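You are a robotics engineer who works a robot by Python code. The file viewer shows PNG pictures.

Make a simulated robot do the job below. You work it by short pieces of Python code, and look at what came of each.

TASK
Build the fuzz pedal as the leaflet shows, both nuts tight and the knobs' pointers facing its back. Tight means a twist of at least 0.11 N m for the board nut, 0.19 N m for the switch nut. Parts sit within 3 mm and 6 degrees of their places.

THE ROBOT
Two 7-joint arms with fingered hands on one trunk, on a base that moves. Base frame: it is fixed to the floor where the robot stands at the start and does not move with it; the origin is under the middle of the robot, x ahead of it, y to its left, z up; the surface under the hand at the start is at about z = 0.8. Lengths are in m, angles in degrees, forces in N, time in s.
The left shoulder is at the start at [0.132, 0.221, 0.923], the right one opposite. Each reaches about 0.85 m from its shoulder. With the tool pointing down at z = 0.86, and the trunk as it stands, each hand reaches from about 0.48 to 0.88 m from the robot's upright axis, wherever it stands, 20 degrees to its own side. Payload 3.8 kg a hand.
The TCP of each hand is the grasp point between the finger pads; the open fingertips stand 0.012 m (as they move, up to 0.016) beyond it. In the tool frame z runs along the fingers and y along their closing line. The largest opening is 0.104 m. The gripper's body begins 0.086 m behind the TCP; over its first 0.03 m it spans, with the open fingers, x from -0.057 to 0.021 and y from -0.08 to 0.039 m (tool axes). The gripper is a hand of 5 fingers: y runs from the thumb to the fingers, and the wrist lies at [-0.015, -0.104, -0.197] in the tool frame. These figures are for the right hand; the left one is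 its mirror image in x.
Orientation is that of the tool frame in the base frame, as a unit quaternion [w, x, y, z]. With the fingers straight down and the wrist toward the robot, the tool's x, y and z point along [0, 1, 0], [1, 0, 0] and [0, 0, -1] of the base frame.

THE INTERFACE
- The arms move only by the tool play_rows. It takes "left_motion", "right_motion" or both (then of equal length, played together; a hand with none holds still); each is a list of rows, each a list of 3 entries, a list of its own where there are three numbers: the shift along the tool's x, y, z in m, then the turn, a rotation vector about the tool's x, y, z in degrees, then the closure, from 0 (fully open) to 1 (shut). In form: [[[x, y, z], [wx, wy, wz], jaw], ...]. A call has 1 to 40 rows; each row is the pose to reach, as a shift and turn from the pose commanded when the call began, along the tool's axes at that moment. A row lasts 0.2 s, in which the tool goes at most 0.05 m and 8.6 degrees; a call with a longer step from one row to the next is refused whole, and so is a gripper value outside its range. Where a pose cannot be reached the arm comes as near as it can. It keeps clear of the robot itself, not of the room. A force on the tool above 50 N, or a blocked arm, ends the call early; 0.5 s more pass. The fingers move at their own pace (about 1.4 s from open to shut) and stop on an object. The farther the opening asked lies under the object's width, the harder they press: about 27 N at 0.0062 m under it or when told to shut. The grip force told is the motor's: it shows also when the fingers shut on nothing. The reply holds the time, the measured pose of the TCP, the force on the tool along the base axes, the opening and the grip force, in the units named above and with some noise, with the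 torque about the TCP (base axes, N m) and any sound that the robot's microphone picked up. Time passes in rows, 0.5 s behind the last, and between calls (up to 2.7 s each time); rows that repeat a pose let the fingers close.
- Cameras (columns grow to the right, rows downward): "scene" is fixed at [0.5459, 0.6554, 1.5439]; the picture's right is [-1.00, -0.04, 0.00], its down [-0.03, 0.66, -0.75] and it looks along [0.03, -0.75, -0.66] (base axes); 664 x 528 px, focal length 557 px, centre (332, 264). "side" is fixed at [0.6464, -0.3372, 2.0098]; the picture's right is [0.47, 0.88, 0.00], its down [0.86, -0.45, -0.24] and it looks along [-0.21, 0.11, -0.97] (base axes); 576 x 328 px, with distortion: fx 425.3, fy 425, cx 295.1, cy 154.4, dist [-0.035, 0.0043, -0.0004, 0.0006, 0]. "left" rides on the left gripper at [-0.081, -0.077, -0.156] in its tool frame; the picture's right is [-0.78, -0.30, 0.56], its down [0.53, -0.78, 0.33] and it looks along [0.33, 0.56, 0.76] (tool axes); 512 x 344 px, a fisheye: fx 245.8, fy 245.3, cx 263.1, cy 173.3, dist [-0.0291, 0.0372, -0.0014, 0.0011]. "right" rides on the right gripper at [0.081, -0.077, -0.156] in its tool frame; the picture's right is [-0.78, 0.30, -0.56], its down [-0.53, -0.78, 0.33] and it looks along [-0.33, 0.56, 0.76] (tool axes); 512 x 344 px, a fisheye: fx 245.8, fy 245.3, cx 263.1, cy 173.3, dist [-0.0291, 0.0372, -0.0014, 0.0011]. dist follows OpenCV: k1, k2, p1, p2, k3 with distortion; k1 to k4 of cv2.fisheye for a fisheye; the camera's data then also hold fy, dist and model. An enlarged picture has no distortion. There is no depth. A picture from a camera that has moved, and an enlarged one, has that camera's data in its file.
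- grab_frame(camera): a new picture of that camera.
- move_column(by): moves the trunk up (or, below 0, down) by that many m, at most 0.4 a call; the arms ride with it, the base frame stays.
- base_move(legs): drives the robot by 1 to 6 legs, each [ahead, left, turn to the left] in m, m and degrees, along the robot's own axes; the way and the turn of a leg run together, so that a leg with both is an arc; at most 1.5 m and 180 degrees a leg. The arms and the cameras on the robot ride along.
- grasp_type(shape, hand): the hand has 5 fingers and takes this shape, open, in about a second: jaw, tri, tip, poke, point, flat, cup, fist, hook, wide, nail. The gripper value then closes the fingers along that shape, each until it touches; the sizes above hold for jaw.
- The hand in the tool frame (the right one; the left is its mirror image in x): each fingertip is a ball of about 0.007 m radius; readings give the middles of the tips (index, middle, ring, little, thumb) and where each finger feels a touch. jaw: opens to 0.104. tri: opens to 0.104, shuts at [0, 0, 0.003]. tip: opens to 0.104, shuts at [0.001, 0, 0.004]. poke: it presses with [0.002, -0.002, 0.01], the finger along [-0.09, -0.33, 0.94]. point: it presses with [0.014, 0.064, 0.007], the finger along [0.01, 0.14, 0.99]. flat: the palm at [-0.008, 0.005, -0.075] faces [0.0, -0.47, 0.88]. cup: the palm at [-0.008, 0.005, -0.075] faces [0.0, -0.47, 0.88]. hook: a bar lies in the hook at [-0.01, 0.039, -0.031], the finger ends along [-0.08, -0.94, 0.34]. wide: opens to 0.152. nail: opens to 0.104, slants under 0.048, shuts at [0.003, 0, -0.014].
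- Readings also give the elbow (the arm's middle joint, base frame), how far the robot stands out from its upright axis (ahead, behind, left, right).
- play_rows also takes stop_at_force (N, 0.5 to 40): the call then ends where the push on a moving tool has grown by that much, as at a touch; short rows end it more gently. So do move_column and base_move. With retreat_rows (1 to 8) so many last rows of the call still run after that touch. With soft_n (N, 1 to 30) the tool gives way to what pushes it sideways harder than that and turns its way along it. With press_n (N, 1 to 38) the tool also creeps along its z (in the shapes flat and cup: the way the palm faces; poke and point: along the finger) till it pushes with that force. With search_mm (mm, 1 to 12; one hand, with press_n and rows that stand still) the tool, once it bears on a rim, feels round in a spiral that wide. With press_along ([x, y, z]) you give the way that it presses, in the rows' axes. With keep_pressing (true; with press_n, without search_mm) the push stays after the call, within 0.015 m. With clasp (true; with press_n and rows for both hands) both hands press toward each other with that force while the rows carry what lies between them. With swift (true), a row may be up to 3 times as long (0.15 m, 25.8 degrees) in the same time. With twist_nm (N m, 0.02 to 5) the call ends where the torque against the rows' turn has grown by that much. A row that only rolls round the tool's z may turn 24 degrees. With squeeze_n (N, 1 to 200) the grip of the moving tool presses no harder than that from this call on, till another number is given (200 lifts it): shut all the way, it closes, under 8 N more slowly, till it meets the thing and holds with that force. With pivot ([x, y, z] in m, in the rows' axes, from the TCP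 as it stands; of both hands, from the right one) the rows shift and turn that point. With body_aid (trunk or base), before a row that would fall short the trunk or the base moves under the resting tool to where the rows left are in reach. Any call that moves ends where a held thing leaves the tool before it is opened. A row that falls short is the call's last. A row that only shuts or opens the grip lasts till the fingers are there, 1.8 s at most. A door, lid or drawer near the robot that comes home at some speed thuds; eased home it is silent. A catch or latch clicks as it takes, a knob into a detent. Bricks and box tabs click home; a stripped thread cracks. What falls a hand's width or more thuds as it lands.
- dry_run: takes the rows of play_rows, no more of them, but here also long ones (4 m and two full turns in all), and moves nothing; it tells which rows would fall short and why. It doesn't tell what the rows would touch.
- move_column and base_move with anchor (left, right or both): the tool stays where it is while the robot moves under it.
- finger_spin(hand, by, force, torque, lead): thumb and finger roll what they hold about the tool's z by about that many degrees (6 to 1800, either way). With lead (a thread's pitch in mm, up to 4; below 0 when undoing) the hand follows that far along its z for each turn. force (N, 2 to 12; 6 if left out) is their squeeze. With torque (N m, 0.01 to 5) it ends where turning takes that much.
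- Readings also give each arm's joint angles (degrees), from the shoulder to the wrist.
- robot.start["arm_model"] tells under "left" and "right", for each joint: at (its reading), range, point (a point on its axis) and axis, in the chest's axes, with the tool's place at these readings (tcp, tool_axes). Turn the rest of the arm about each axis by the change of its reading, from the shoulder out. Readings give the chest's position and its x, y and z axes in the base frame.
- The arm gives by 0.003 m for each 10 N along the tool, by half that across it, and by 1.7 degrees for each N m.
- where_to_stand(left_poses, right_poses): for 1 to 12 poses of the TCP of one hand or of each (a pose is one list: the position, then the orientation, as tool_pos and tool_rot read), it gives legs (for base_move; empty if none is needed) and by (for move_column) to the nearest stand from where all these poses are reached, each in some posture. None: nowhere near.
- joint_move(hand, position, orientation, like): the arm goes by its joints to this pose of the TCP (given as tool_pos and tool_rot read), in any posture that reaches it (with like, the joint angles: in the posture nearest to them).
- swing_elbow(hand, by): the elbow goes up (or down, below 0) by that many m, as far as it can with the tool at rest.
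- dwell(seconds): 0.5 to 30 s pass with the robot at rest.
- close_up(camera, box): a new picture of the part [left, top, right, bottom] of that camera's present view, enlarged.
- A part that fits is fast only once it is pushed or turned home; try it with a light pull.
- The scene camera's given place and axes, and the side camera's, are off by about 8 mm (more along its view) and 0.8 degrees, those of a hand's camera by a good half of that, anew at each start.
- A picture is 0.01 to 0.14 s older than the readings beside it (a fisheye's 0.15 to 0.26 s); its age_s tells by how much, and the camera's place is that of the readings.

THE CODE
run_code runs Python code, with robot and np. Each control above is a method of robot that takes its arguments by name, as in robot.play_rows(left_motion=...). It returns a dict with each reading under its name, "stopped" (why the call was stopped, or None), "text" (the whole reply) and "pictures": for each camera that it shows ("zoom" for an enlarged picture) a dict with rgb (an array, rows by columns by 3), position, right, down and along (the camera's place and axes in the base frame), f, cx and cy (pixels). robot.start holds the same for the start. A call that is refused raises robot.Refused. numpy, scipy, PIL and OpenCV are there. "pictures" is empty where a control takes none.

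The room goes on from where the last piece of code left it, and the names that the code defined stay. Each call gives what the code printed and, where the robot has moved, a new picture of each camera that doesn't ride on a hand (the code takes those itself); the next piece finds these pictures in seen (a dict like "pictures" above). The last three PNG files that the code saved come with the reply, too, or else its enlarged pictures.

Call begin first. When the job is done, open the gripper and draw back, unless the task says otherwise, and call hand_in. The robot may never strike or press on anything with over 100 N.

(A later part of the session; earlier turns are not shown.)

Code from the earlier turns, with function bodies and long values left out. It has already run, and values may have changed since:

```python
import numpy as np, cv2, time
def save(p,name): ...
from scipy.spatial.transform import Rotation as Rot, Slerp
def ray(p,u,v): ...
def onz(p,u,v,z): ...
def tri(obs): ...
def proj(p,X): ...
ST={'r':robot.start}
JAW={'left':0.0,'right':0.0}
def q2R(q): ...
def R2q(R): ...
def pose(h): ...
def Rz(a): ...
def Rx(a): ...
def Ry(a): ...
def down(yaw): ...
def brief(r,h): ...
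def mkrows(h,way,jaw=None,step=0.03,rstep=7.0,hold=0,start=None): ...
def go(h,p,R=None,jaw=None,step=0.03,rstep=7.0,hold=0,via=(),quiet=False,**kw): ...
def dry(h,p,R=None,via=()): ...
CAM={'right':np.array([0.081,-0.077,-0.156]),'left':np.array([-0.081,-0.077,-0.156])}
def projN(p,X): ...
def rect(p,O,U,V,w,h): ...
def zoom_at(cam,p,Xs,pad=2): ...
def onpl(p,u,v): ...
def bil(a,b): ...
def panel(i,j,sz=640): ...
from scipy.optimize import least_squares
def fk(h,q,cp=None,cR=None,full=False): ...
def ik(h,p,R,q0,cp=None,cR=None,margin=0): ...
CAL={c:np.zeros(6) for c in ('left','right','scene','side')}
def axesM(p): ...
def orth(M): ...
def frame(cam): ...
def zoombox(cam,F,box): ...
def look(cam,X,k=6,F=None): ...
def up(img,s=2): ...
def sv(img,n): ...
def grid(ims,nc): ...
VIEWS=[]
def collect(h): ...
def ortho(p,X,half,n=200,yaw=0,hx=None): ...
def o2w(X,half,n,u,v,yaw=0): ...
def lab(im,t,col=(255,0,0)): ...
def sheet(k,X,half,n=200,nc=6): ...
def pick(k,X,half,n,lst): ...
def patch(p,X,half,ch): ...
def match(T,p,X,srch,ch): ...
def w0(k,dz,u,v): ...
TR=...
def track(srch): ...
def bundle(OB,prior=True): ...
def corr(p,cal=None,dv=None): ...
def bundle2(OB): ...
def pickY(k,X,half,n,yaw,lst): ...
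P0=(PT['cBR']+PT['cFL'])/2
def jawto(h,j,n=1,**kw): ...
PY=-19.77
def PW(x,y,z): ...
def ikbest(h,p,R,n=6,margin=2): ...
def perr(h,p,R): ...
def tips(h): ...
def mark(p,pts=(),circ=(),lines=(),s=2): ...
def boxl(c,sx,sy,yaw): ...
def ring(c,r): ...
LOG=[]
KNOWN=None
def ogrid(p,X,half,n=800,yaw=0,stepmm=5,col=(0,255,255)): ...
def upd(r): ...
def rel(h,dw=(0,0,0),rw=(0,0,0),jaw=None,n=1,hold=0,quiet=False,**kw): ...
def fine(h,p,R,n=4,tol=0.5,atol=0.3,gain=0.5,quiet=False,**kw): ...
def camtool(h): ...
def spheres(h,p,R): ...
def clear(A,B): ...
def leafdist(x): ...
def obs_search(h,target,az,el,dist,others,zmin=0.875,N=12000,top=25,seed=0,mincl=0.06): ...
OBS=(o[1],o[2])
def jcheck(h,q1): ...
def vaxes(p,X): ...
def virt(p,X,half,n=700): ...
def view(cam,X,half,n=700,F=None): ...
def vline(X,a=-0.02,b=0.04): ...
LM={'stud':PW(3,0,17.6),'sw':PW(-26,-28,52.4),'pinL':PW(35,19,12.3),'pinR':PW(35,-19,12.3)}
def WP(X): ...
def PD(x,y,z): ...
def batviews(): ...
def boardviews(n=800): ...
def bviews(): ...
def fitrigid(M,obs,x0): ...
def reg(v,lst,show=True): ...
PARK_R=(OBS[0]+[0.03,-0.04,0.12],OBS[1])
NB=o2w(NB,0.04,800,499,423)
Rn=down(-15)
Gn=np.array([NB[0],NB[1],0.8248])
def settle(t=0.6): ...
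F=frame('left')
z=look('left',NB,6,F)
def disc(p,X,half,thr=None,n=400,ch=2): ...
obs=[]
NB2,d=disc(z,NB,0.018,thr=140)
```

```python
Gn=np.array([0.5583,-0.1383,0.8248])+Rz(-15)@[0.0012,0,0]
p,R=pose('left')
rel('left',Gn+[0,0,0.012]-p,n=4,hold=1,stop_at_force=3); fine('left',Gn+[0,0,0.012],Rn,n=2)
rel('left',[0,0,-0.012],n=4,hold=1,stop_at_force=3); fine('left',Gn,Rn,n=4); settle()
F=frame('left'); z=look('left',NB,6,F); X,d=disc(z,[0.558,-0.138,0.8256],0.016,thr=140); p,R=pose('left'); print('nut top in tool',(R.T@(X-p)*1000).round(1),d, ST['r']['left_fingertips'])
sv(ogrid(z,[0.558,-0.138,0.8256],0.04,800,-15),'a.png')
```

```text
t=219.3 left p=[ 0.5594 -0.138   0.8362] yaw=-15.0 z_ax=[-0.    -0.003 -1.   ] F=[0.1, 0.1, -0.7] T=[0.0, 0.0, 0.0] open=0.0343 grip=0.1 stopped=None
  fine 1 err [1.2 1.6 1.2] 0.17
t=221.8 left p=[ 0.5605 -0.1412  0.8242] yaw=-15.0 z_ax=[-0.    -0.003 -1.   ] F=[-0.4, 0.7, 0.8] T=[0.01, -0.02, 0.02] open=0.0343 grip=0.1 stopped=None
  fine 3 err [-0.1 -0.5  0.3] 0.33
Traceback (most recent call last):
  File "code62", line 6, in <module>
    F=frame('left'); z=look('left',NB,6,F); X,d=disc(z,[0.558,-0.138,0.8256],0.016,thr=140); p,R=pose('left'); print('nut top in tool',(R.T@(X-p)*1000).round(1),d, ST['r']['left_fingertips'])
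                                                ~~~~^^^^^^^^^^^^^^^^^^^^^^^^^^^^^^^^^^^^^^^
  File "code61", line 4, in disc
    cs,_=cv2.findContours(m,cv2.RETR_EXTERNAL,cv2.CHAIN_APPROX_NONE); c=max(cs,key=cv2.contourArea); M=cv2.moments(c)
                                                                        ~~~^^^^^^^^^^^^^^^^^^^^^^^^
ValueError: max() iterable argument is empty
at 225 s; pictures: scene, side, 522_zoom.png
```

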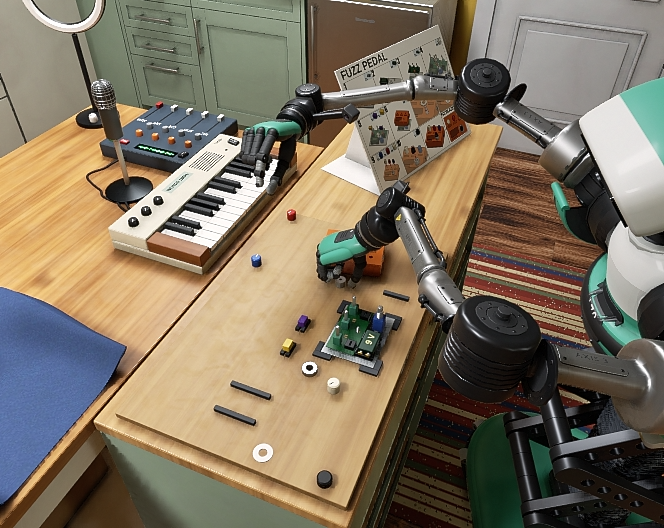

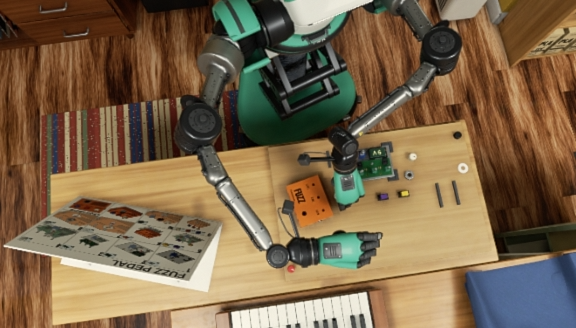

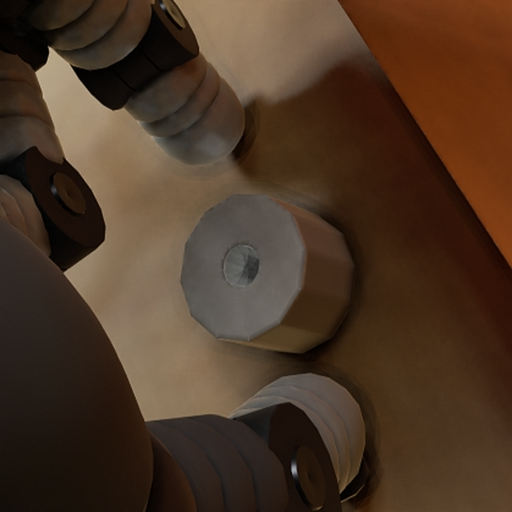

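```python
p,R=pose('left'); print(p,ST['r']['left_fingertips'])
sv(ogrid(z,[p[0],p[1],0.8256],0.03,600,-15),'a.png')
```

```text
[ 0.5594 -0.1391  0.8251] [[-0.0002, 0.0243, 0.0048], [0.0082, -0.003, -0.0467], [0.0241, -0.0067, -0.0557], [0.0361, -0.0087, -0.0618], [0.0002, -0.0247, 0.003]]
at 225 s; pictures: a.png
```

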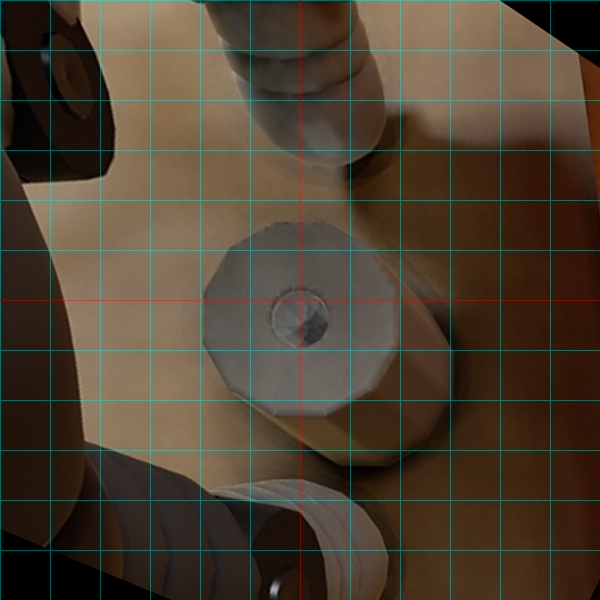

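```python
def toolortho(h,zt,half=0.02,n=600,k=6,F=None,grid_=True):
    """view on the tool plane z=zt; picture up = tool +y"""
    p,R=pose(h); F=F or frame(h); X=p+R@[0,0,zt]; z=look(h,X,k,F); ex,ey=R[:,0],R[:,1]
    im=np.ascontiguousarray(rect(z,X+ey*half+ex*half,-2*half*ex,-2*half*ey,n,n)); s=n/(2*half*1000); ov=im.copy()
    for j in range(-int(half*200),int(half*200)+1):
        c=int(round(n/2-0.5+j*5*s)); col=(255,0,0) if j==0 else (0,255,255)
        cv2.line(ov,(c,0),(c,n),col,1); cv2.line(ov,(0,c),(n,c),col,1)
    return cv2.addWeighted(ov,0.35,im,0.65,0) if grid_ else im
def gain(im,g=1.6): return np.clip(im.astype(float)*g,0,255).astype(np.uint8)
r=jawto('left',1.0,4,squeeze_n=8); brief(r,'left'); print(r['left_fingertips'],r.get('left_touch')); settle()
p,R=pose('left'); ZT=p[2]-0.8256; print('zt',ZT)
i1=toolortho('left',ZT)
r=rel('left',[0,0,0.04],n=6,hold=1); settle(); print(ST['r']['left_fingertips'])
i2=toolortho('left',ZT)
sv(np.hstack([gain(i1),i2]),'a.png')
```

```text
t=227.0 left p=[ 0.5595 -0.1391  0.8251] yaw=-14.8 z_ax=[-0.003  0.    -1.   ] F=[0.1, 0.5, -0.6] T=[0.0, 0.0, 0.0] open=0.0183 grip=8.1 stopped=None
[[0.0001, 0.0134, 0.0036], [0.0079, -0.0029, -0.0564], [0.0245, -0.0058, -0.0639], [0.0358, -0.0064, -0.0705], [0.0007, -0.0167, 0.003]] [[-0.0001, 0.0096, 0.0032], None, None, None, [0.0004, -0.0105, 0.0018]]
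zt -0.000500000000000056
t=229.2 left p=[ 0.5607 -0.1402  0.8655] yaw=-14.8 z_ax=[-0.004 -0.001 -1.   ] F=[0.8, -0.3, 0.2] T=[0.02, 0.02, -0.01] open=0.0183 grip=8.2 stopped=None
[[0.0001, 0.0134, 0.0036], [0.008, -0.0019, -0.0596], [0.0252, -0.0038, -0.0665], [0.0369, -0.0049, -0.0708], [0.0007, -0.0167, 0.003]]
at 230 s; pictures: scene, side, a.png
```

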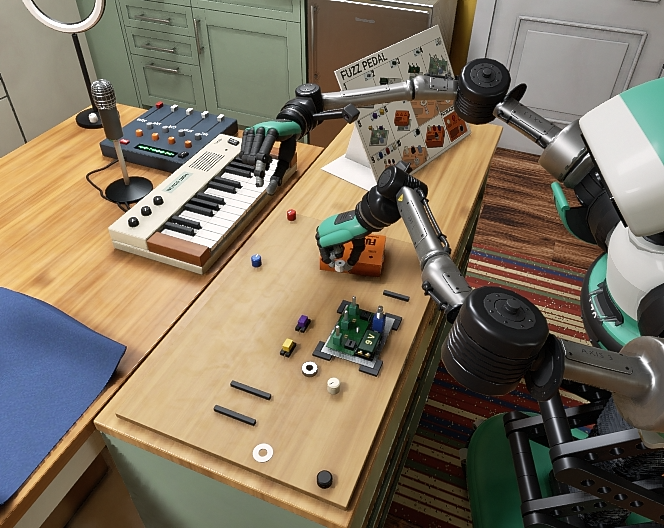

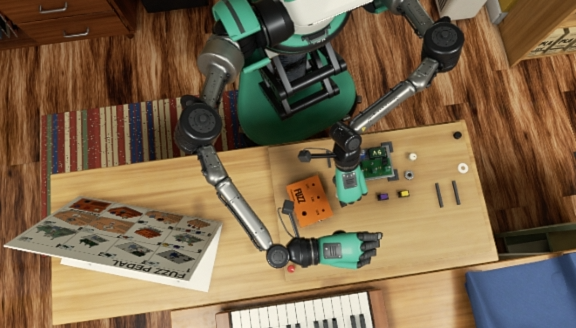

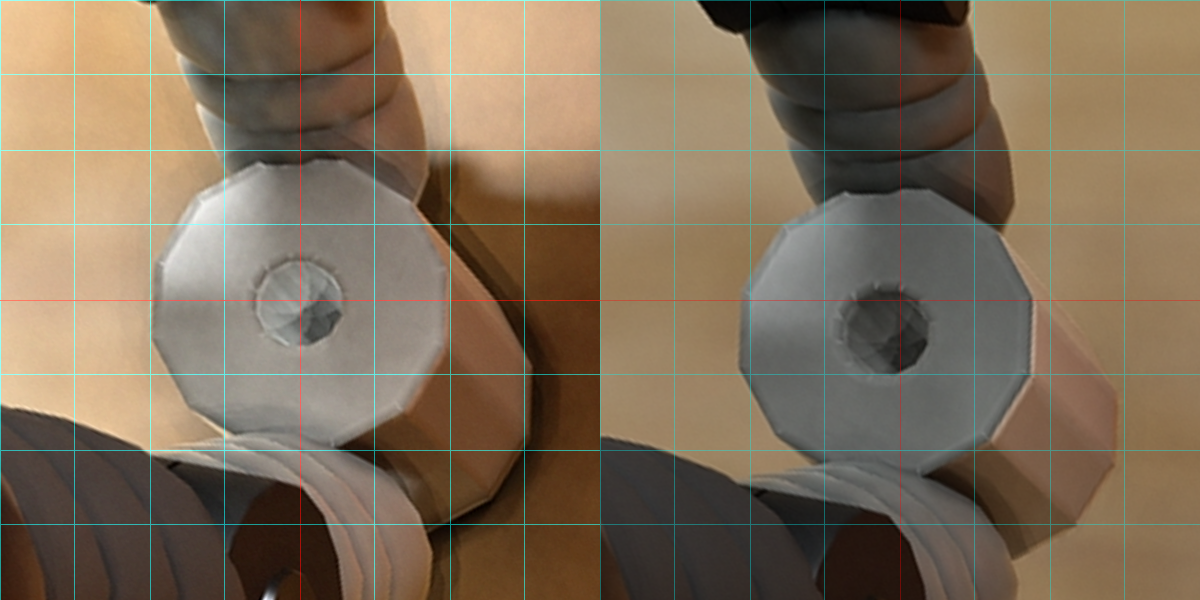

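```python
def camintool(F):
    p,R=F['tool']; _,pp,Rp=F['par']; return R.T@(pp-p),R.T@Rp
CT={}
for h in('left','right'):
    L=[camintool(v['F']) for v in VIEWS if v['cam']==h]; t=np.array([l[0] for l in L]); Rm=Rot.from_matrix([l[1] for l in L]).mean().as_matrix()
    CT[h]=(np.median(t,0),Rm); print(h,(t*1000).round(1).tolist())
ims=[]
for i in range(3):
    F=frame('left'); t,Rm=camintool(F); print((t*1000).round(1),np.degrees(Rot.from_matrix(CT['left'][1].T@Rm).as_rotvec()).round(2),F['tool'][0])
    ims.append(toolortho('left',ZT,n=450,F=F)); settle()
sv(np.hstack(ims),'a.png')
```

```text
left [[-81.4, -78.7, -156.4], [-80.2, -76.0, -155.2], [-82.0, -75.2, -154.9], [-81.0, -75.3, -154.8], [-79.5, -76.5, -155.7], [-81.3, -78.2, -156.3], [-81.5, -77.2, -155.6], [-81.2, -77.6, -156.9]]
right [[81.3, -78.2, -156.5], [82.6, -78.0, -156.4], [81.5, -77.6, -157.0], [81.9, -77.2, -156.1], [81.4, -79.2, -155.9], [82.3, -79.1, -154.6], [81.6, -79.3, -156.9], [82.8, -77.2, -156.8], [81.6, -77.2, -156.4]]
[ -79.4  -78.8 -155.3] [0.02 0.14 0.12] [ 0.5607 -0.1402  0.8651]
[ -79.4  -78.7 -155.3] [0.01 0.15 0.12] [ 0.5607 -0.1402  0.865 ]
[ -79.5  -78.8 -155.3] [0.01 0.15 0.11] [ 0.5608 -0.1401  0.8651]
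at 232 s; pictures: scene, side, a.png
```

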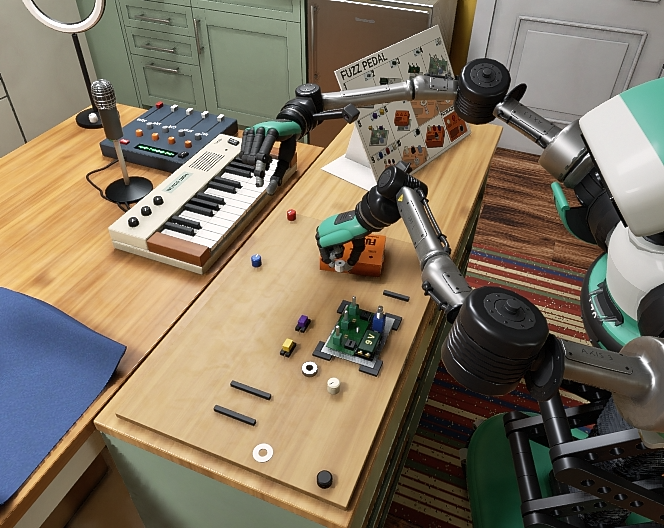

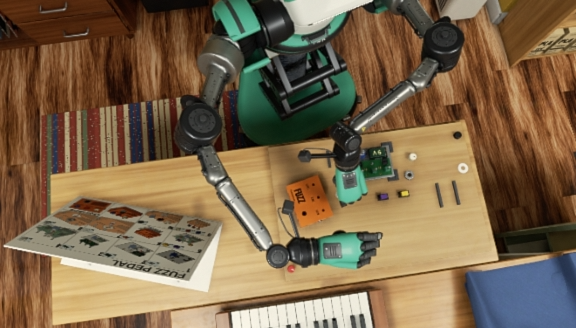

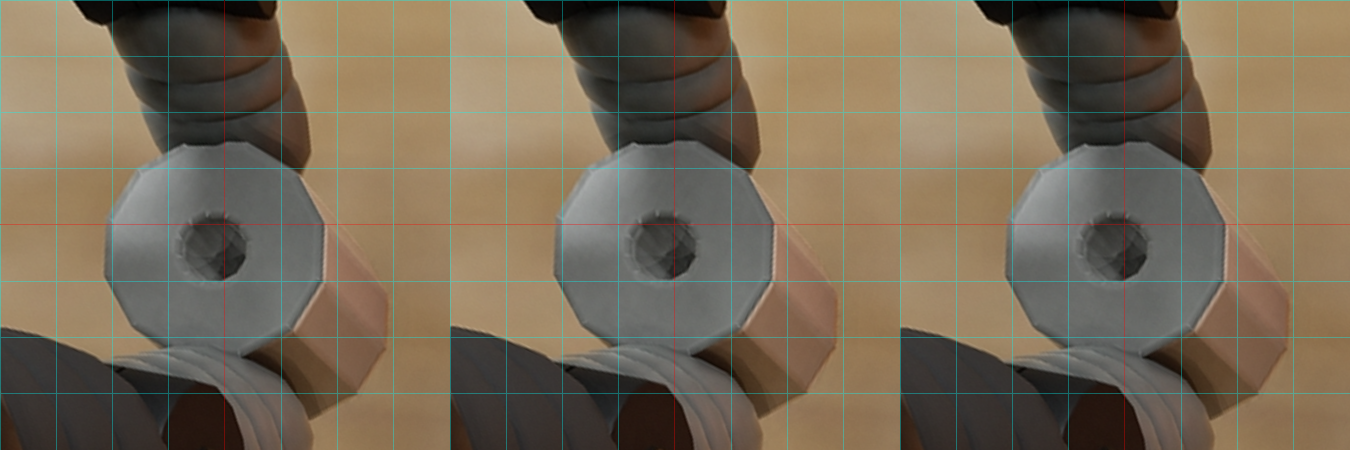

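```python
F0=frame('left'); Xt=np.array([0.548,-0.195,0.8429]); uv=proj(F0,Xt); print(uv)
box=[uv[0]-42,uv[1]-42,uv[0]+42,uv[1]+42]
def fixedshot():
    z=robot.close_up(camera='left',box=[int(round(x)) for x in box])['pictures']['zoom']; z['M0']=F0['M0']; z['par']=F0['par']; return corr(z)
z0=fixedshot(); sv(ortho(z0,Xt,0.025,500),'a.png')
T0=patch(z0,Xt,0.012,0); p0=pose('left')[0]; cum=np.zeros(3)
for d in [(0.5,0,0),(0.5,0,0),(0,1,0),(-1,0,0),(0,-0.5,0),(0,-2,0),(2,0,0),(-2,1.5,0)]:
    d=np.array(d)/1000; cum+=d; rel('left',d,quiet=True); settle()
    Y,s=match(T0,fixedshot(),Xt,0.005,0)
    print('cmd',(cum*1000).round(2),'seen',((Xt-Y)*1000).round(2),'read',((pose('left')[0]-p0)*1000).round(1),round(s,2))
```

```text
[338.0297 186.7439]
cmd [0.5 0.  0. ] seen [ 0.46 -0.31  0.  ] read [ 0.2 -0.3  0.8] 1.0
cmd [1. 0. 0.] seen [0.47 0.47 0.  ] read [0.2 2.1 0.1] 1.0
cmd [1. 1. 0.] seen [0.52 1.23 0.  ] read [0.7 3.6 0.8] 0.99
cmd [0. 1. 0.] seen [0.03 1.65 0.  ] read [-0.9  2.8  1. ] 0.99
cmd [0.  0.5 0. ] seen [-0.97  1.29  0.  ] read [-2.   2.  -0.2] 0.99
cmd [ 0.  -1.5  0. ] seen [-0.58 -0.38  0.  ] read [-1.2  0.5  0.8] 0.99
cmd [ 2.  -1.5  0. ] seen [ 1.17 -0.61  0.  ] read [ 2.3 -0.5 -0.3] 0.99
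cmd [0. 0. 0.] seen [-0.29  0.84  0.  ] read [-0.3  0.9  0.4] 0.99
at 241 s; pictures: scene, side, a.png
```

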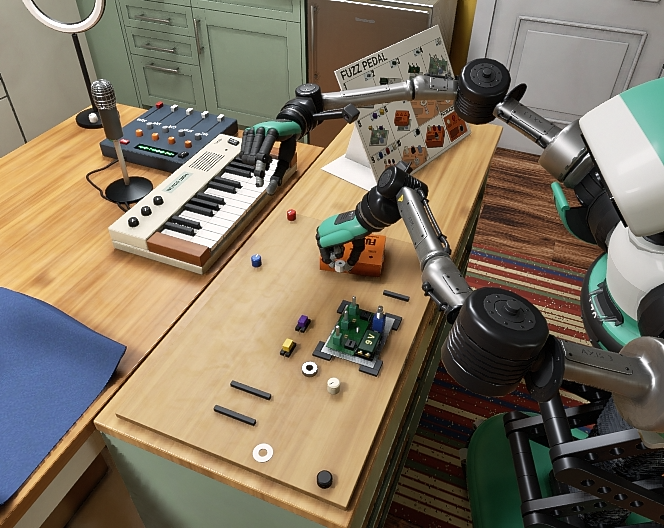

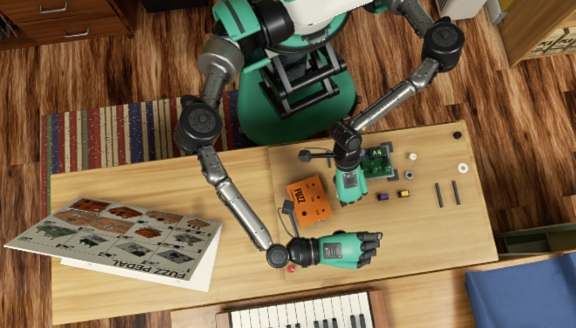

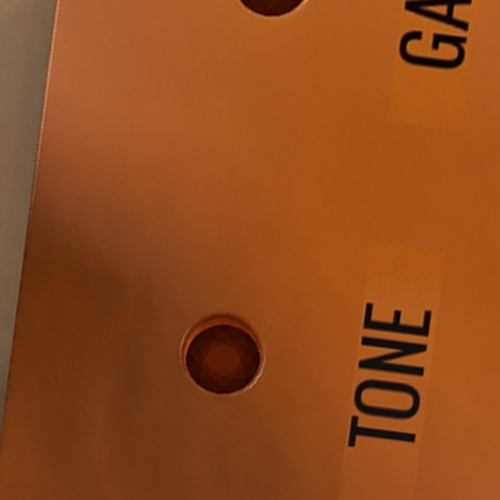

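```python
for h in('left','right'):
    L=[camintool(v['F']) for v in VIEWS if v['cam']==h]
    CT[h]=((np.mean([l[0] for l in L],0)+CAM[h])/2,CT[h][1]); print(CT[h][0])
def rawpose(h):
    r=ST['r']; return np.array(r[h+'_tool_pos']),q2R(r[h+'_tool_rot'])
EST={h:{'p':rawpose(h)[0],'R':rawpose(h)[1],'P':0.75**2,'last':rawpose(h)[0],'lastc':np.zeros(3)} for h in('left','right')}
def pose(h): return EST[h]['p'].copy(),EST[h]['R'].copy()
def kupd(h,p,R,key):
    E=EST[h]
    if np.linalg.norm(p-E[key])<0.0004 and E['P']<1: return
    E[key]=p; inn=np.linalg.norm(p-E['p'])*1000; ang=np.degrees(np.linalg.norm(Rot.from_matrix(E['R'].T@R).as_rotvec()))
    if inn>3.6 or ang>0.9: E['P']=max(E['P'],9)
    K=E['P']/(E['P']+0.75**2); E['p']=E['p']+K*(p-E['p']); E['P']*=1-K
    E['R']=E['R']@Rot.from_rotvec(max(K,0.35)*Rot.from_matrix(E['R'].T@R).as_rotvec()).as_matrix()
def upd(r,moved=None):
    if 'left_tool_pos' in r:
        ST['r']=r; LOG.append({k:v for k,v in r.items() if k!='pictures'})
        ex={k:v for k,v in r.items() if k not in KNOWN and 'mean force' not in k and 'joints allow' not in k and not k.endswith('_touch') and not k.startswith('stopped')}
        if ex: print('  extra:',ex)
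        for h in('left','right'):
            EST[h]['P']+=0.01; kupd(h,*rawpose(h),'last')
    return r
def lost(*hs):
    for h in hs or ('left','right'): EST[h]['P']=9
def play(h,rows,**kw):
    r=robot.play_rows(**{h+'_motion':rows},**kw); E=EST[h]
    if r['stopped'] or any(k in kw for k in('press_n','soft_n','search_mm')) or 'out of reach' in r['text']: E['P']=9
    else:
        d=np.array(rows[-1][0]); E['p']=E['p']+E['R']@d; E['R']=E['R']@Rot.from_rotvec(np.radians(rows[-1][1])).as_matrix(); E['P']+=0.05+(np.linalg.norm(d)*1000*0.005)**2
    return upd(r)
def brief(r,h):
    p,R=pose(h); yaw=np.degrees(np.arctan2(R[1,1],R[0,1]))
    print(f"t={r['t']} {h} p={p} P={WP(p).round(1)} yaw={yaw:.1f} z={R[:,2].round(3)} F={r.get(h+'_mean force',r[h+'_ft_force'])} T={r[h+'_ft_torque']} open={r[h+'_opening']} grip={r[h+'_gripper_force']} stop={(r['stopped'] or '')[:70]}")
def go(h,p,R=None,jaw=None,step=0.03,rstep=7.0,hold=1,via=(),quiet=False,**kw):
    rows=mkrows(h,list(via)+[(p,R)],jaw,step,rstep,hold)
    if jaw is not None: JAW[h]=jaw
    r=play(h,rows,**kw)
    if not quiet: brief(r,h)
    return r
def rel(h,dw=(0,0,0),rw=(0,0,0),jaw=None,n=1,hold=1,quiet=False,**kw):
    p,R=pose(h); d=R.T@np.array(dw,float); w=R.T@np.array(rw,float)
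    if jaw is not None: JAW[h]=jaw
    rows=[[(d*i/n).tolist(),(w*i/n).tolist(),float(JAW[h])] for i in range(1,n+1)]; rows+=[rows[-1]]*hold
    r=play(h,rows,**kw)
    if not quiet: brief(r,h)
    return r
def jawto(h,j,n=1,**kw):
    JAW[h]=j; return play(h,[[[0,0,0],[0,0,0],float(j)]]*n,**kw)
def fine(h,p,R,n=2,tol=0.35,atol=0.3,**kw):
    p=np.array(p,float)
    for i in range(n):
        e,a=perr(h,p,R)
        if e<tol and a<atol: break
        r=go(h,p,R,quiet=True,step=0.01,**kw)
        if r['stopped']: break
    print('  fine err',((pose(h)[0]-p)*1000).round(1),round(perr(h,p,R)[1],2)); return ST['r']
def frame(cam):
    p=robot.grab_frame(camera=cam)['pictures'][cam]; M=orth(axesM(p)); pos=np.array(p['position'])
    if cam in('left','right'):
        t,Rc=CT[cam]; Rt=M@Rc.T; kupd(cam,pos-Rt@t,Rt,'lastc')
        pp,R=pose(cam); M=R@Rc; pos=pp+R@t; p['tool']=(pp,R)
    p['M0']=M; p['par']=(cam,pos,M)
    return corr(p)
def zoombox(cam,F,box):
    z=robot.close_up(camera=cam,box=[int(round(x)) for x in box])['pictures']['zoom']
    z['M0']=F['M0']; z['par']=F['par']; z['tool']=F.get('tool')
    return corr(z)
i2=toolortho('left',-0.0005); sv(i2,'a.png')
Rn=down(PY+90); Tn=PW(3,0,17.6+13.8+6)
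print(dry('left',Tn,Rn,via=[([0.558,-0.13,0.92],None),(Tn+[0,0,0.06],Rn)]).split('\n')[0], ikbest('left',Tn,Rn))
```

```text
[-0.081  -0.0769 -0.1559]
[ 0.0814 -0.0776 -0.1561]
every row is in reach (array([ 134.,    2., -111.,   85.,   97., -105.,  145.]), np.float64(0.0))
at 241 s; pictures: scene, side, a.png
```

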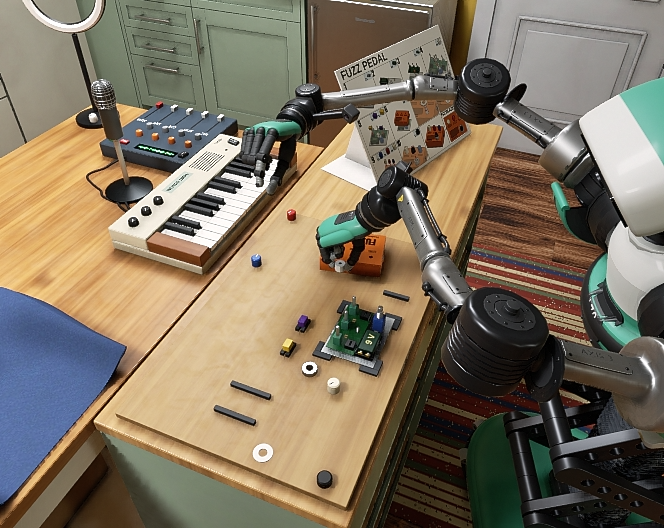

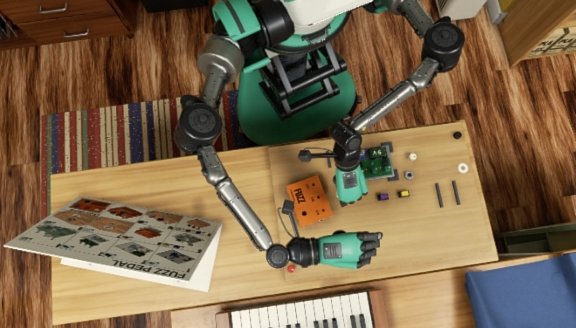

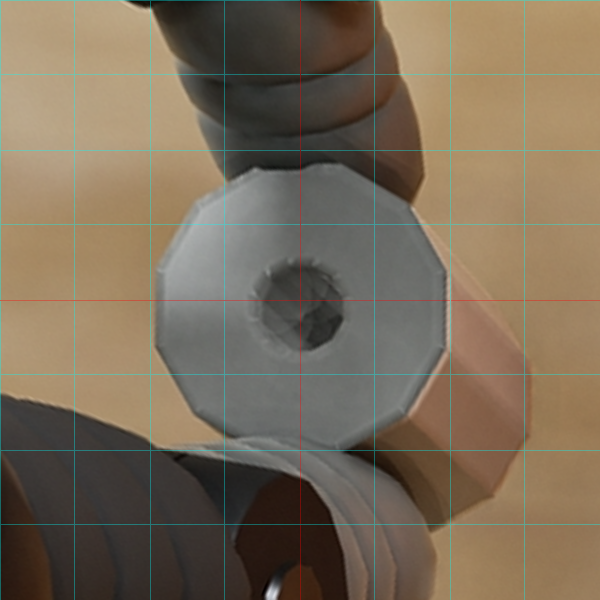

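```python
FS=frame('scene')
SZ=zoombox('scene',FS,[305,290,415,378]); sv(up(SZ['rgb'],2),'a.png')
SOB=[]
for n in('cream','washer','snut'):
    k,X,half,ref,ch=TR[n]; T=patch(corr(VIEWS[ref]['z'][k]),X,half,ch); z=look('scene',X,6,FS); Y,s=match(T,z,X,0.03,ch); print(n,s,None if Y is None else Y-X)
    if s>0.7: SOB.append((z,X,proj(z,Y)))
```

```text
cream 0.9705000519752502 [0.0044 0.0199 0.    ]
washer 0.9726815223693848 [0.0056 0.0174 0.    ]
snut 0.9545875191688538 [0.004  0.0199 0.    ]
at 241 s; pictures: a.png
```

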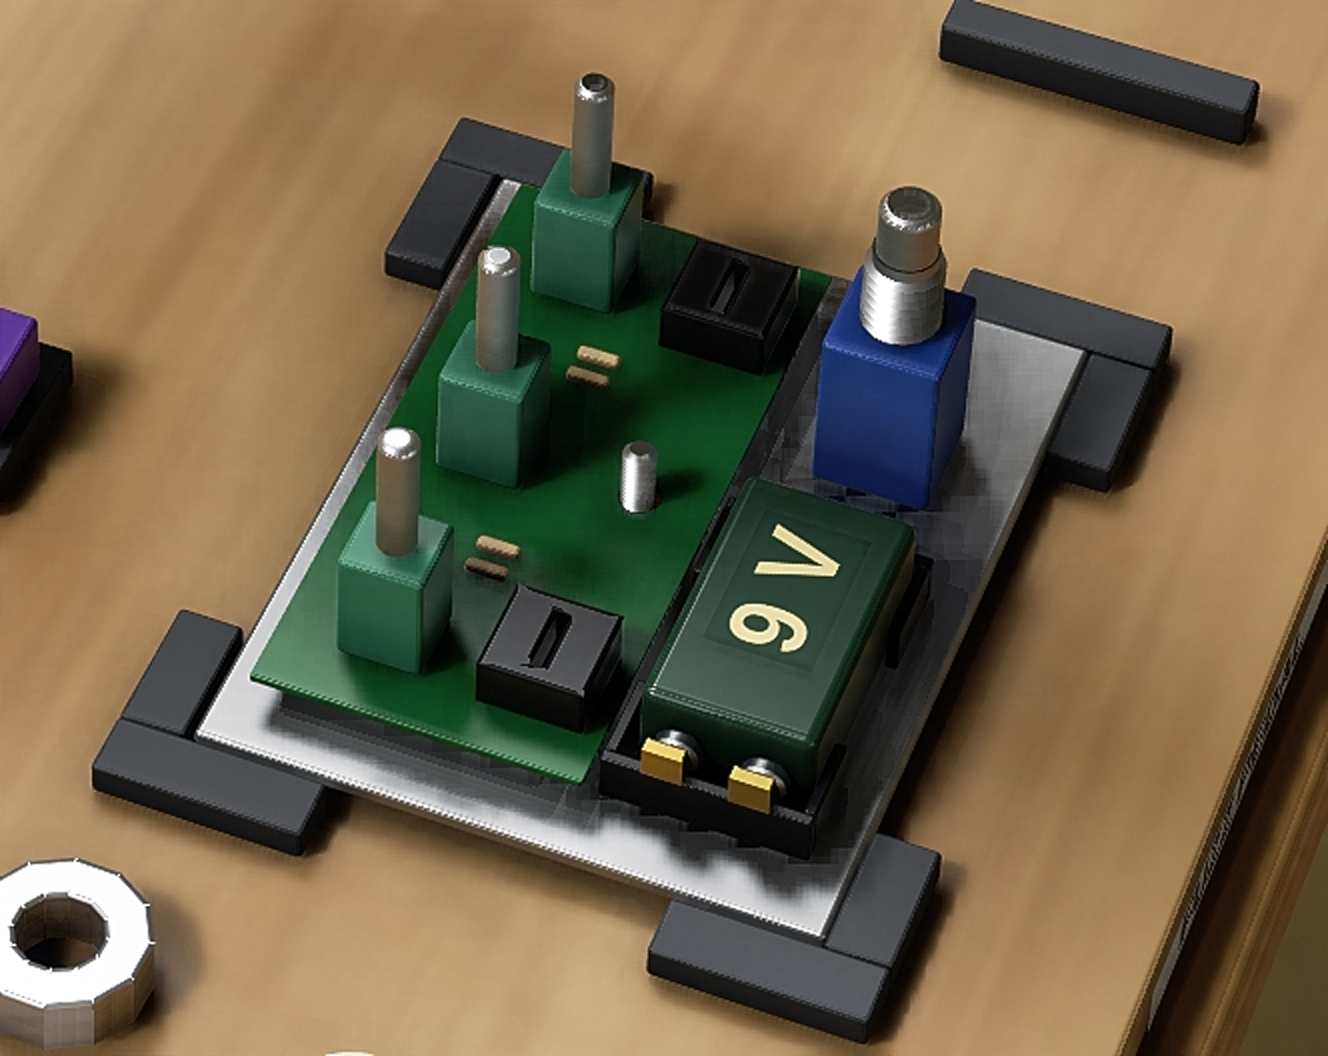

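```python
def u2(u,v): return np.array([(u+.5)/2-.5,(v+.5)/2-.5])
for X,uv in [(LM['stud'],(639,451)),(LM['sw'],(910,204)),(PW(46.8,59.8,0),(196,734)),(PW(-46.8,59.8,0),(822,935)),(PW(-46.8,-59.8,0),(1087,350)),(PW(46.8,-59.8,0),(501,179))]:
    SOB.append((SZ,X,u2(*uv)))
def res(c): return np.r_[np.ravel([(proj(corr(z,c),X)-uv)/0.7 for z,X,uv in SOB]),c[:3]/0.015,c[3:]/0.008]
s=least_squares(res,np.zeros(6),x_scale=0.001); CAL['scene']=s.x; print(s.x,(s.fun[:-6]*0.7).round(1).reshape(-1,2).tolist())
SZ=corr(SZ)
for n,uv,zz in [('s1',(399,438),47),('s2',(499,256),47),('s3',(595,82),47),('slotL',(549,637),15.2),('slotR',(730,286),15.2)]:
    print(n,WP(onz(SZ,*u2(*uv),P0[2]+zz/1000)).round(1))
nutloc=np.array([0,-0.0005,-0.0005])
Tn=PW(3,0,17.6+13.8+5)-Rn@nutloc
print(round(min(clear(spheres('right',*pose('right')),spheres('left',Tn+[0,0,z],Rn)) for z in (0,0.06)),3))
```

```text
[ 0.0116 -0.0056 -0.0104  0.0081 -0.0038  0.0079] [[0.3, -0.3], [1.0, -0.5], [1.0, -0.1], [-0.6, -1.2], [-0.7, -1.7], [-2.5, 0.5], [-0.5, 2.7], [0.8, 0.8], [1.1, -0.2]]
s1 [25.2 36.8 47. ]
s2 [25.4 -1.  47. ]
s3 [ 25.4 -39.2  47. ]
slotL [ 2.6 36.  15.2]
slotR [  2.6 -37.7  15.2]
0.063
at 241 s; pictures: none, as the robot has not moved
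```

```python
go('left',Tn+[0,0,0.06],Rn,via=[([0.558,-0.13,0.92],None)],step=0.02,rstep=5,hold=2); print(ST['r']['left_joint angles'],ST['r']['left_elbow'])
go('left',Tn+[0,0,0.015],Rn,step=0.008,stop_at_force=3); settle(); fine('left',Tn+[0,0,0.015],Rn); settle()
def nviews(X,half=0.035,n=800,cams=('left','scene'),L=None):
    vs=[view(c,X,half,n) for c in cams]
    sv(np.hstack([mark(v,lines=L or [],s=1) for v in vs]),'a.png'); return vs
a,b=nviews(PW(3,0,30),0.04,L=[vline(LM['stud'],0,0.035)])
```

```text
t=245.9 left p=[ 0.5227 -0.007   0.9137] P=[ 1.8  1.1 96.1] yaw=70.1 z=[ 0.001 -0.001 -1.   ] F=[0.15, 0.14, 0.14] T=[0.02, 0.0, -0.04] open=0.0164 grip=8.4 stop=
[139.1, -0.7, -109.4, 79.1, 101.4, -108.8, 139.8] [0.3556, 0.1852, 1.1516]
t=248.1 left p=[ 0.5237 -0.0077  0.8684] P=[ 3.   0.8 50.8] yaw=70.2 z=[ 0.001 -0.001 -1.   ] F=[0.1, 0.0, 0.4] T=[0.05, 0.01, 0.03] open=0.0167 grip=7.9 stop=
  fine err [ 0.1  0.3 -0.1] 0.1
at 249 s; pictures: scene, side, a.png
```

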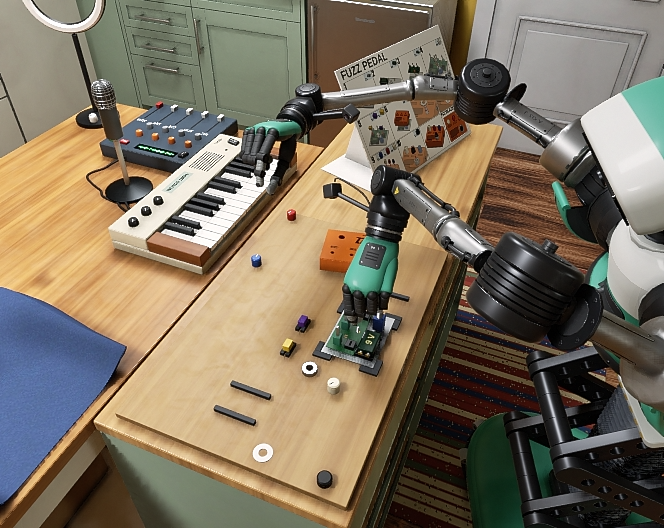

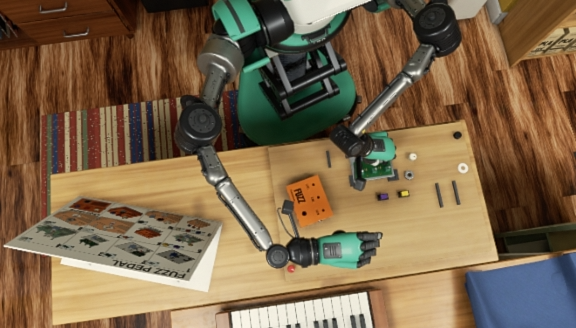

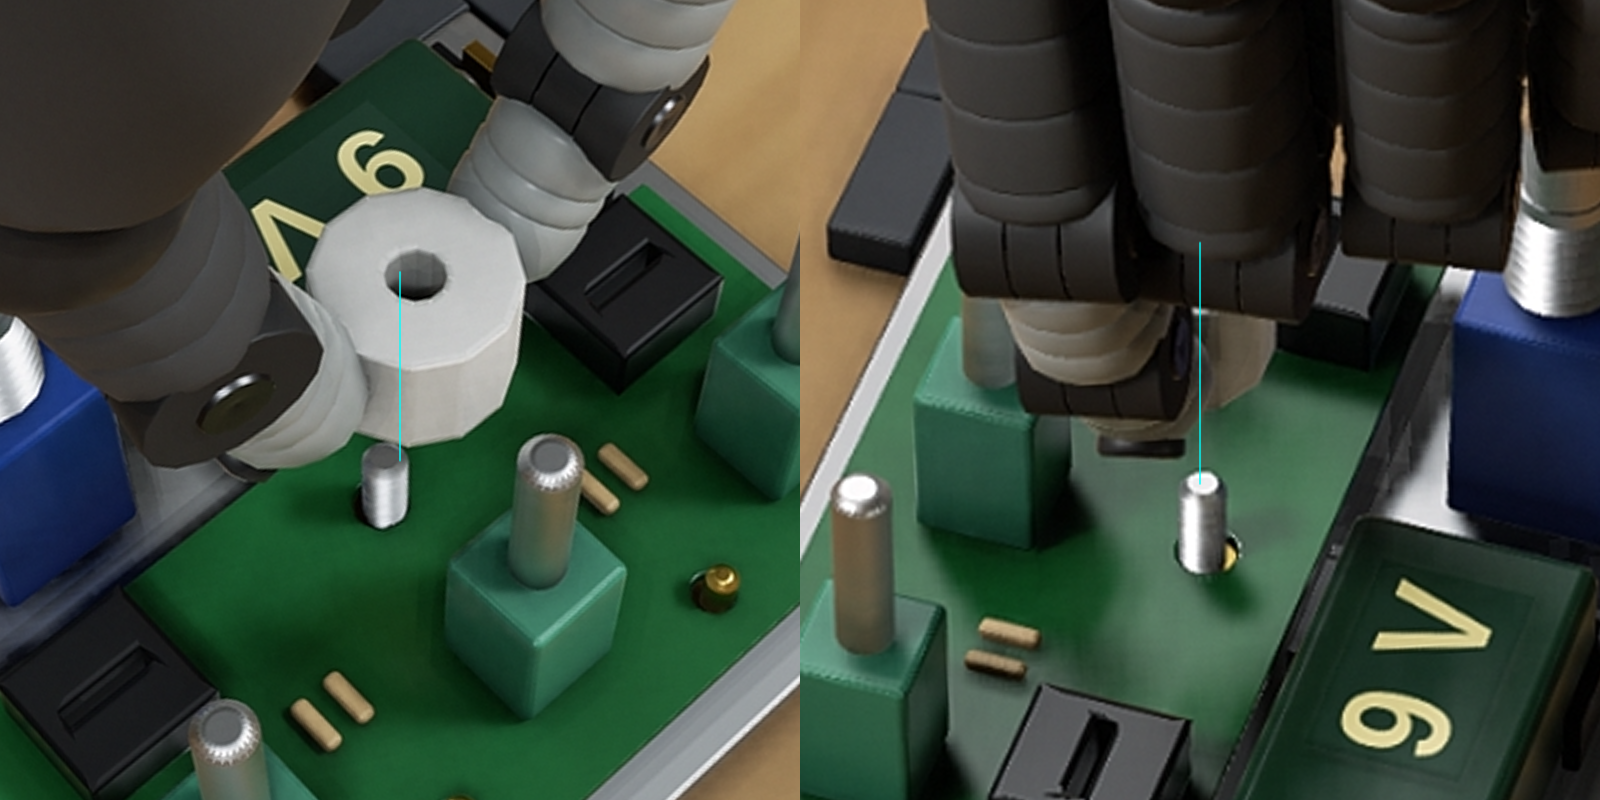

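```python
print(ST['r']['left_fingertips'],ST['r'].get('left_touch'))
for l in LOG[-22:]: print(l['t'],l['left_opening'],l['left_gripper_force'],l['left_fingertips'][0],l['left_fingertips'][4])
i3=toolortho('left',-0.0005); sv(np.hstack([i2,i3]),'a.png')
```

```text
[[0.0001, 0.0134, 0.0036], [0.008, -0.0019, -0.0596], [0.0252, -0.0038, -0.0665], [0.0369, -0.0049, -0.0708], [-0.0014, -0.0152, 0.0034]] [[-0.0003, 0.0092, 0.0039], None, None, None, [-0.0012, -0.0085, 0.0028]]
231.0 0.0183 7.7 [0.0001, 0.0134, 0.0036] [0.0007, -0.0167, 0.003]
231.6 0.0183 7.8 [0.0001, 0.0134, 0.0036] [0.0007, -0.0167, 0.003]
232.1 0.0183 7.9 [0.0001, 0.0134, 0.0036] [-0.0014, -0.0163, 0.0021]
232.7 0.0183 7.9 [0.0001, 0.0134, 0.0036] [-0.0014, -0.0163, 0.0021]
233.2 0.0183 8.6 [0.0001, 0.0134, 0.0036] [-0.0014, -0.0163, 0.0021]
233.8 0.0165 7.8 [0.0001, 0.0134, 0.0036] [-0.0009, -0.0158, 0.0027]
234.3 0.0165 8.1 [0.0001, 0.0134, 0.0036] [-0.0009, -0.0158, 0.0027]
234.9 0.0165 8.1 [0.0001, 0.0134, 0.0036] [-0.0009, -0.0158, 0.0027]
235.6 0.0165 8.1 [0.0001, 0.0134, 0.0036] [-0.0009, -0.0158, 0.0027]
236.2 0.0165 8.2 [0.0001, 0.0134, 0.0036] [-0.0009, -0.0158, 0.0027]
236.7 0.0165 7.9 [0.0001, 0.0134, 0.0036] [-0.0009, -0.0158, 0.0027]
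237.3 0.0165 7.7 [0.0001, 0.0134, 0.0036] [-0.0009, -0.0158, 0.0027]
237.9 0.0165 8.4 [0.0001, 0.0134, 0.0036] [-0.0009, -0.0158, 0.0027]
238.5 0.0165 7.8 [0.0001, 0.0134, 0.0036] [-0.0009, -0.0158, 0.0027]
239.1 0.0165 8.2 [0.0001, 0.0134, 0.0036] [-0.0009, -0.0158, 0.0027]
239.7 0.0165 8.4 [0.0001, 0.0134, 0.0036] [-0.0009, -0.0158, 0.0027]
240.2 0.0165 8.5 [0.0001, 0.0134, 0.0036] [-0.0009, -0.0158, 0.0027]
240.8 0.0165 7.7 [0.0001, 0.0134, 0.0036] [-0.0009, -0.0158, 0.0027]
245.9 0.0164 8.4 [0.0001, 0.0134, 0.0036] [-0.0003, -0.0153, 0.0026]
248.1 0.0167 7.9 [0.0001, 0.0134, 0.0036] [-0.0003, -0.0153, 0.0026]
248.7 0.0168 7.9 [0.0001, 0.0134, 0.0036] [-0.0014, -0.0152, 0.0034]
249.3 0.0168 8.0 [0.0001, 0.0134, 0.0036] [-0.0014, -0.0152, 0.0034]
at 249 s; pictures: a.png
```

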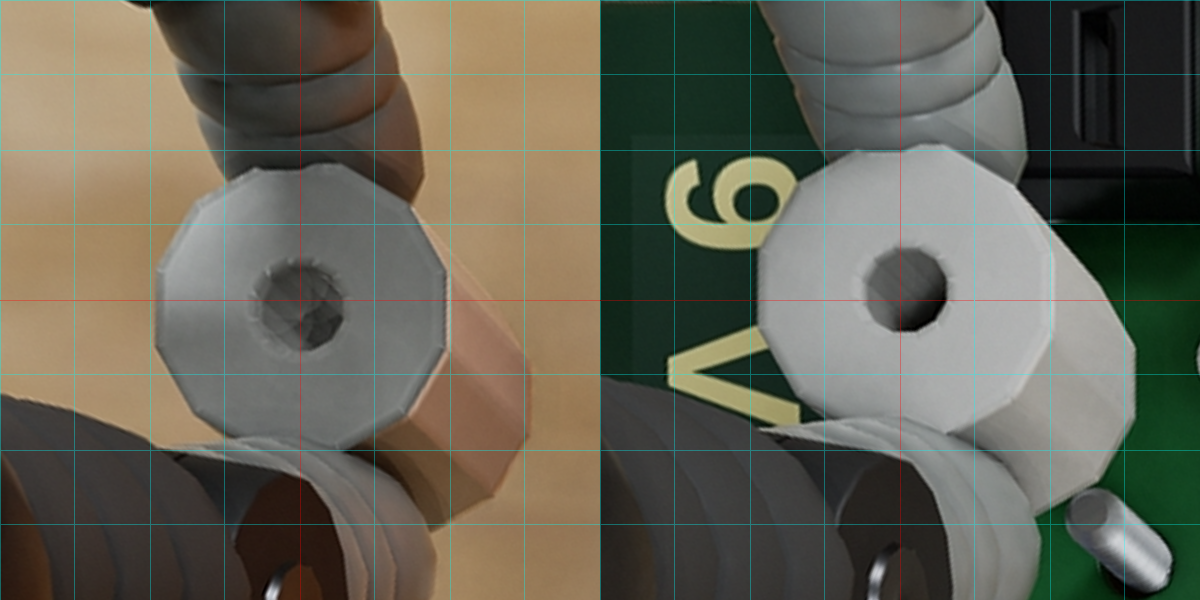

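```python
LM['s1']=PW(25.3,37.3,47);LM['s2']=PW(25.4,-0.6,47);LM['s3']=PW(25.4,-38.6,47)
def intool(v,uv,zt):
    p,R=v['src']['tool']; o,d=ray(v,*uv); ol=R.T@(o-p); dl=R.T@d; return ol+dl*(zt-ol[2])/dl[2]
def truepose(v,rv):
    """tool pose implied by registered view rv"""
    p,R=v['src']['tool']; dR=axesM(rv)@axesM(v).T
    return rv['position']+dR@(p-v['position']),dR@R
ra=reg(a,[('stud',(386,456)),('s2',(550,457)),('s3',(224,727))])
nl=intool(a,(416,275),-0.0005); tp,tR=truepose(a,ra); print(nl*1000,'nut top',WP(tp+tR@nl),'stud by ray',WP(onz(a,386,456,LM['stud'][2])),'nut by est',WP(pose('left')[0]+pose('left')[1]@nl))
```

```text
reg [[-1.4, 0.9], [-0.4, -0.8], [1.1, -0.2]] [ 0.4 -1.6 -1.7  0.9 -0.1  0. ]
[-0.3861  0.71   -0.5   ] nut top [ 4.9895  1.8727 51.316 ] stud by ray [ 1.643  -0.6849 17.6   ] nut by est [ 3.7049  1.398  51.329 ]
at 249 s; pictures: none, as the robot has not moved
```

```python
rel('left',PD(-2.0,-2.0,0),quiet=True)
rel('left',PD(0,0,-17.0),n=5,stop_at_force=3); settle()
a,b=nviews(PW(3,0,25),0.04,L=[vline(LM['stud'],0,0.035)])
```

```text
t=251.4 left p=[ 0.5218 -0.0098  0.8511] P=[ 1.9 -1.8 33.5] yaw=70.1 z=[ 0.001 -0.003 -1.   ] F=[0.6, -0.4, -0.2] T=[0.02, 0.01, 0.0] open=0.0168 grip=8.0 stop=
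at 252 s; pictures: scene, side, a.png
```

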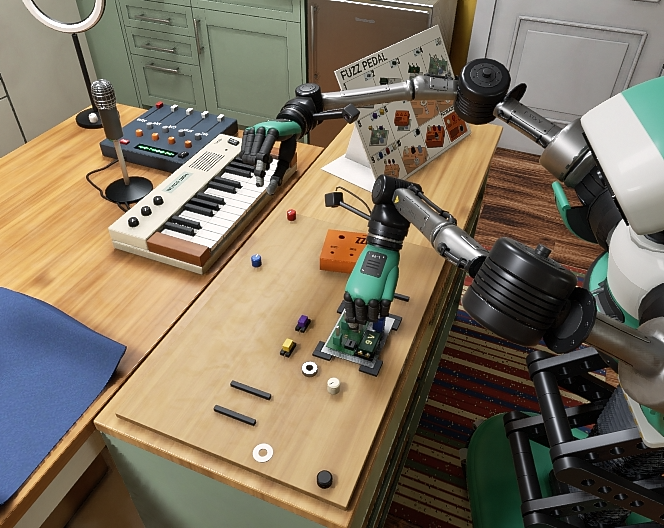

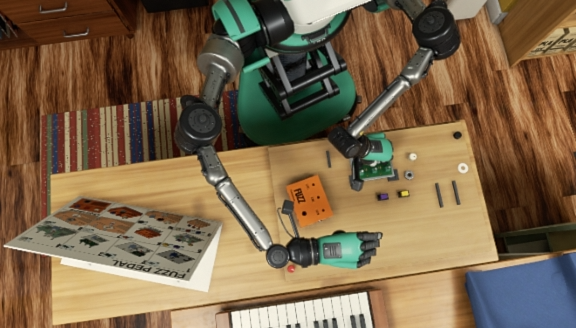

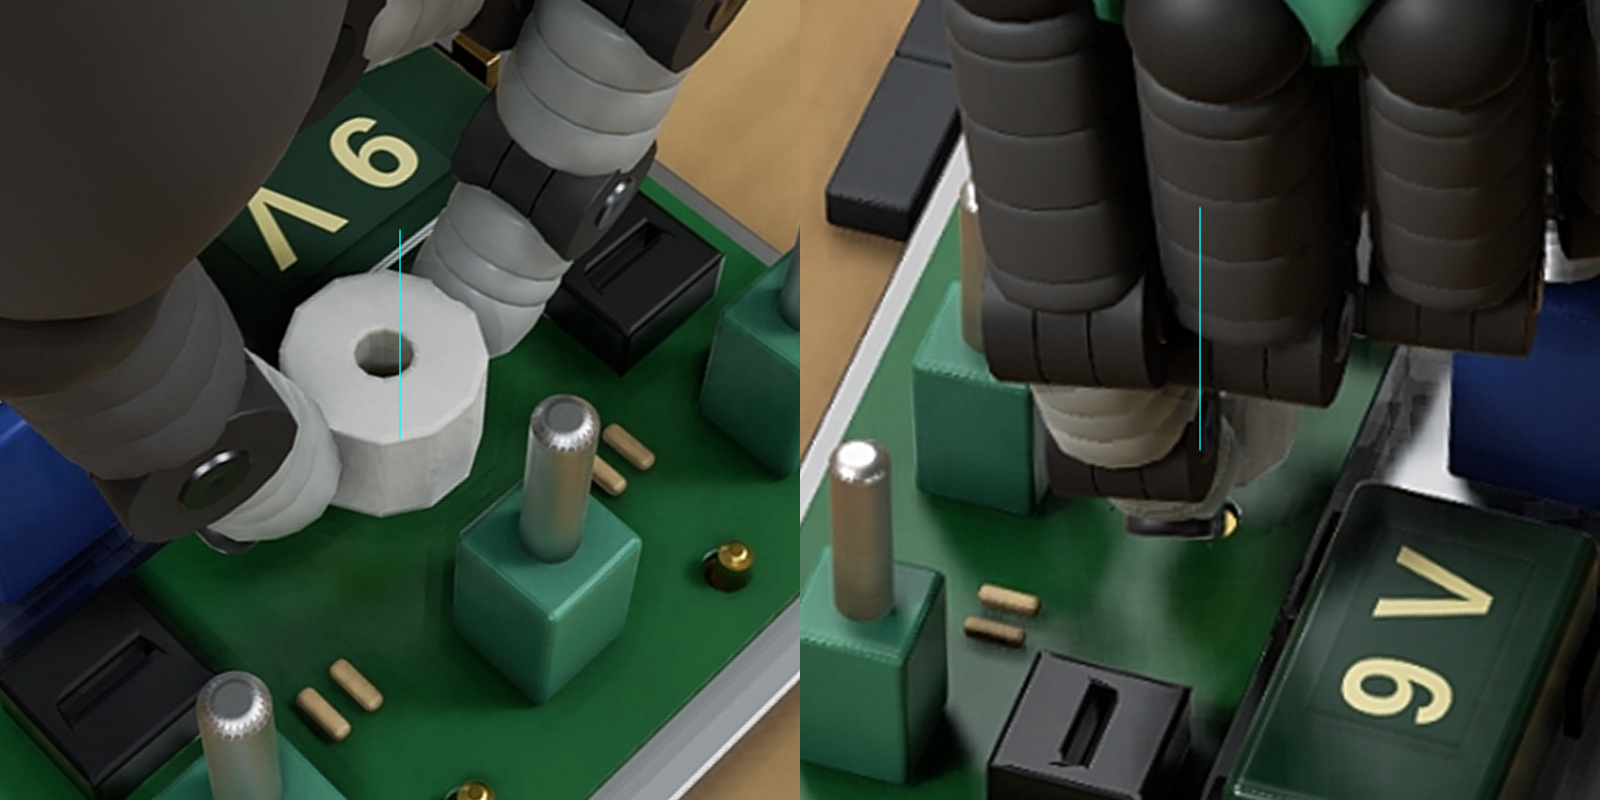

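```python
ra=reg(a,[('s2',(565,415)),('s3',(232,698)),('pinL',(735,551))])
nl=intool(a,(384,353),-0.0005); tp,tR=truepose(a,ra); w=WP(tp+tR@nl); print(nl*1000,'nut top',w)
d=np.clip([3-w[0],0-w[1]],-1,1)
r=rel('left',PD(d[0],d[1],0),quiet=True)
r=rel('left',PD(0,0,-8),n=8,stop_at_force=3); settle()
a,b=nviews(PW(3,0,25),0.04,L=[vline(LM['stud'],0,0.035)]); print(WP(pose('left')[0]))
```

```text
reg [[2.1, -3.7], [0.2, -0.6], [-3.2, 4.8]] [ 2.1 -1.9  0.2  0.8 -0.1 -0.1]
[-0.3592  0.7562 -0.5   ] nut top [ 3.2232 -0.8756 33.9749]
t=254.8 left p=[ 0.5214 -0.0092  0.843 ] P=[ 1.3 -1.4 25.4] yaw=70.0 z=[ 0.001 -0.003 -1.   ] F=[-0.7, -0.3, -0.1] T=[-0.01, -0.02, -0.01] open=0.0168 grip=8.3 stop=
[ 1.1585 -1.6654 25.2883]
at 255 s; pictures: scene, side, a.png
```

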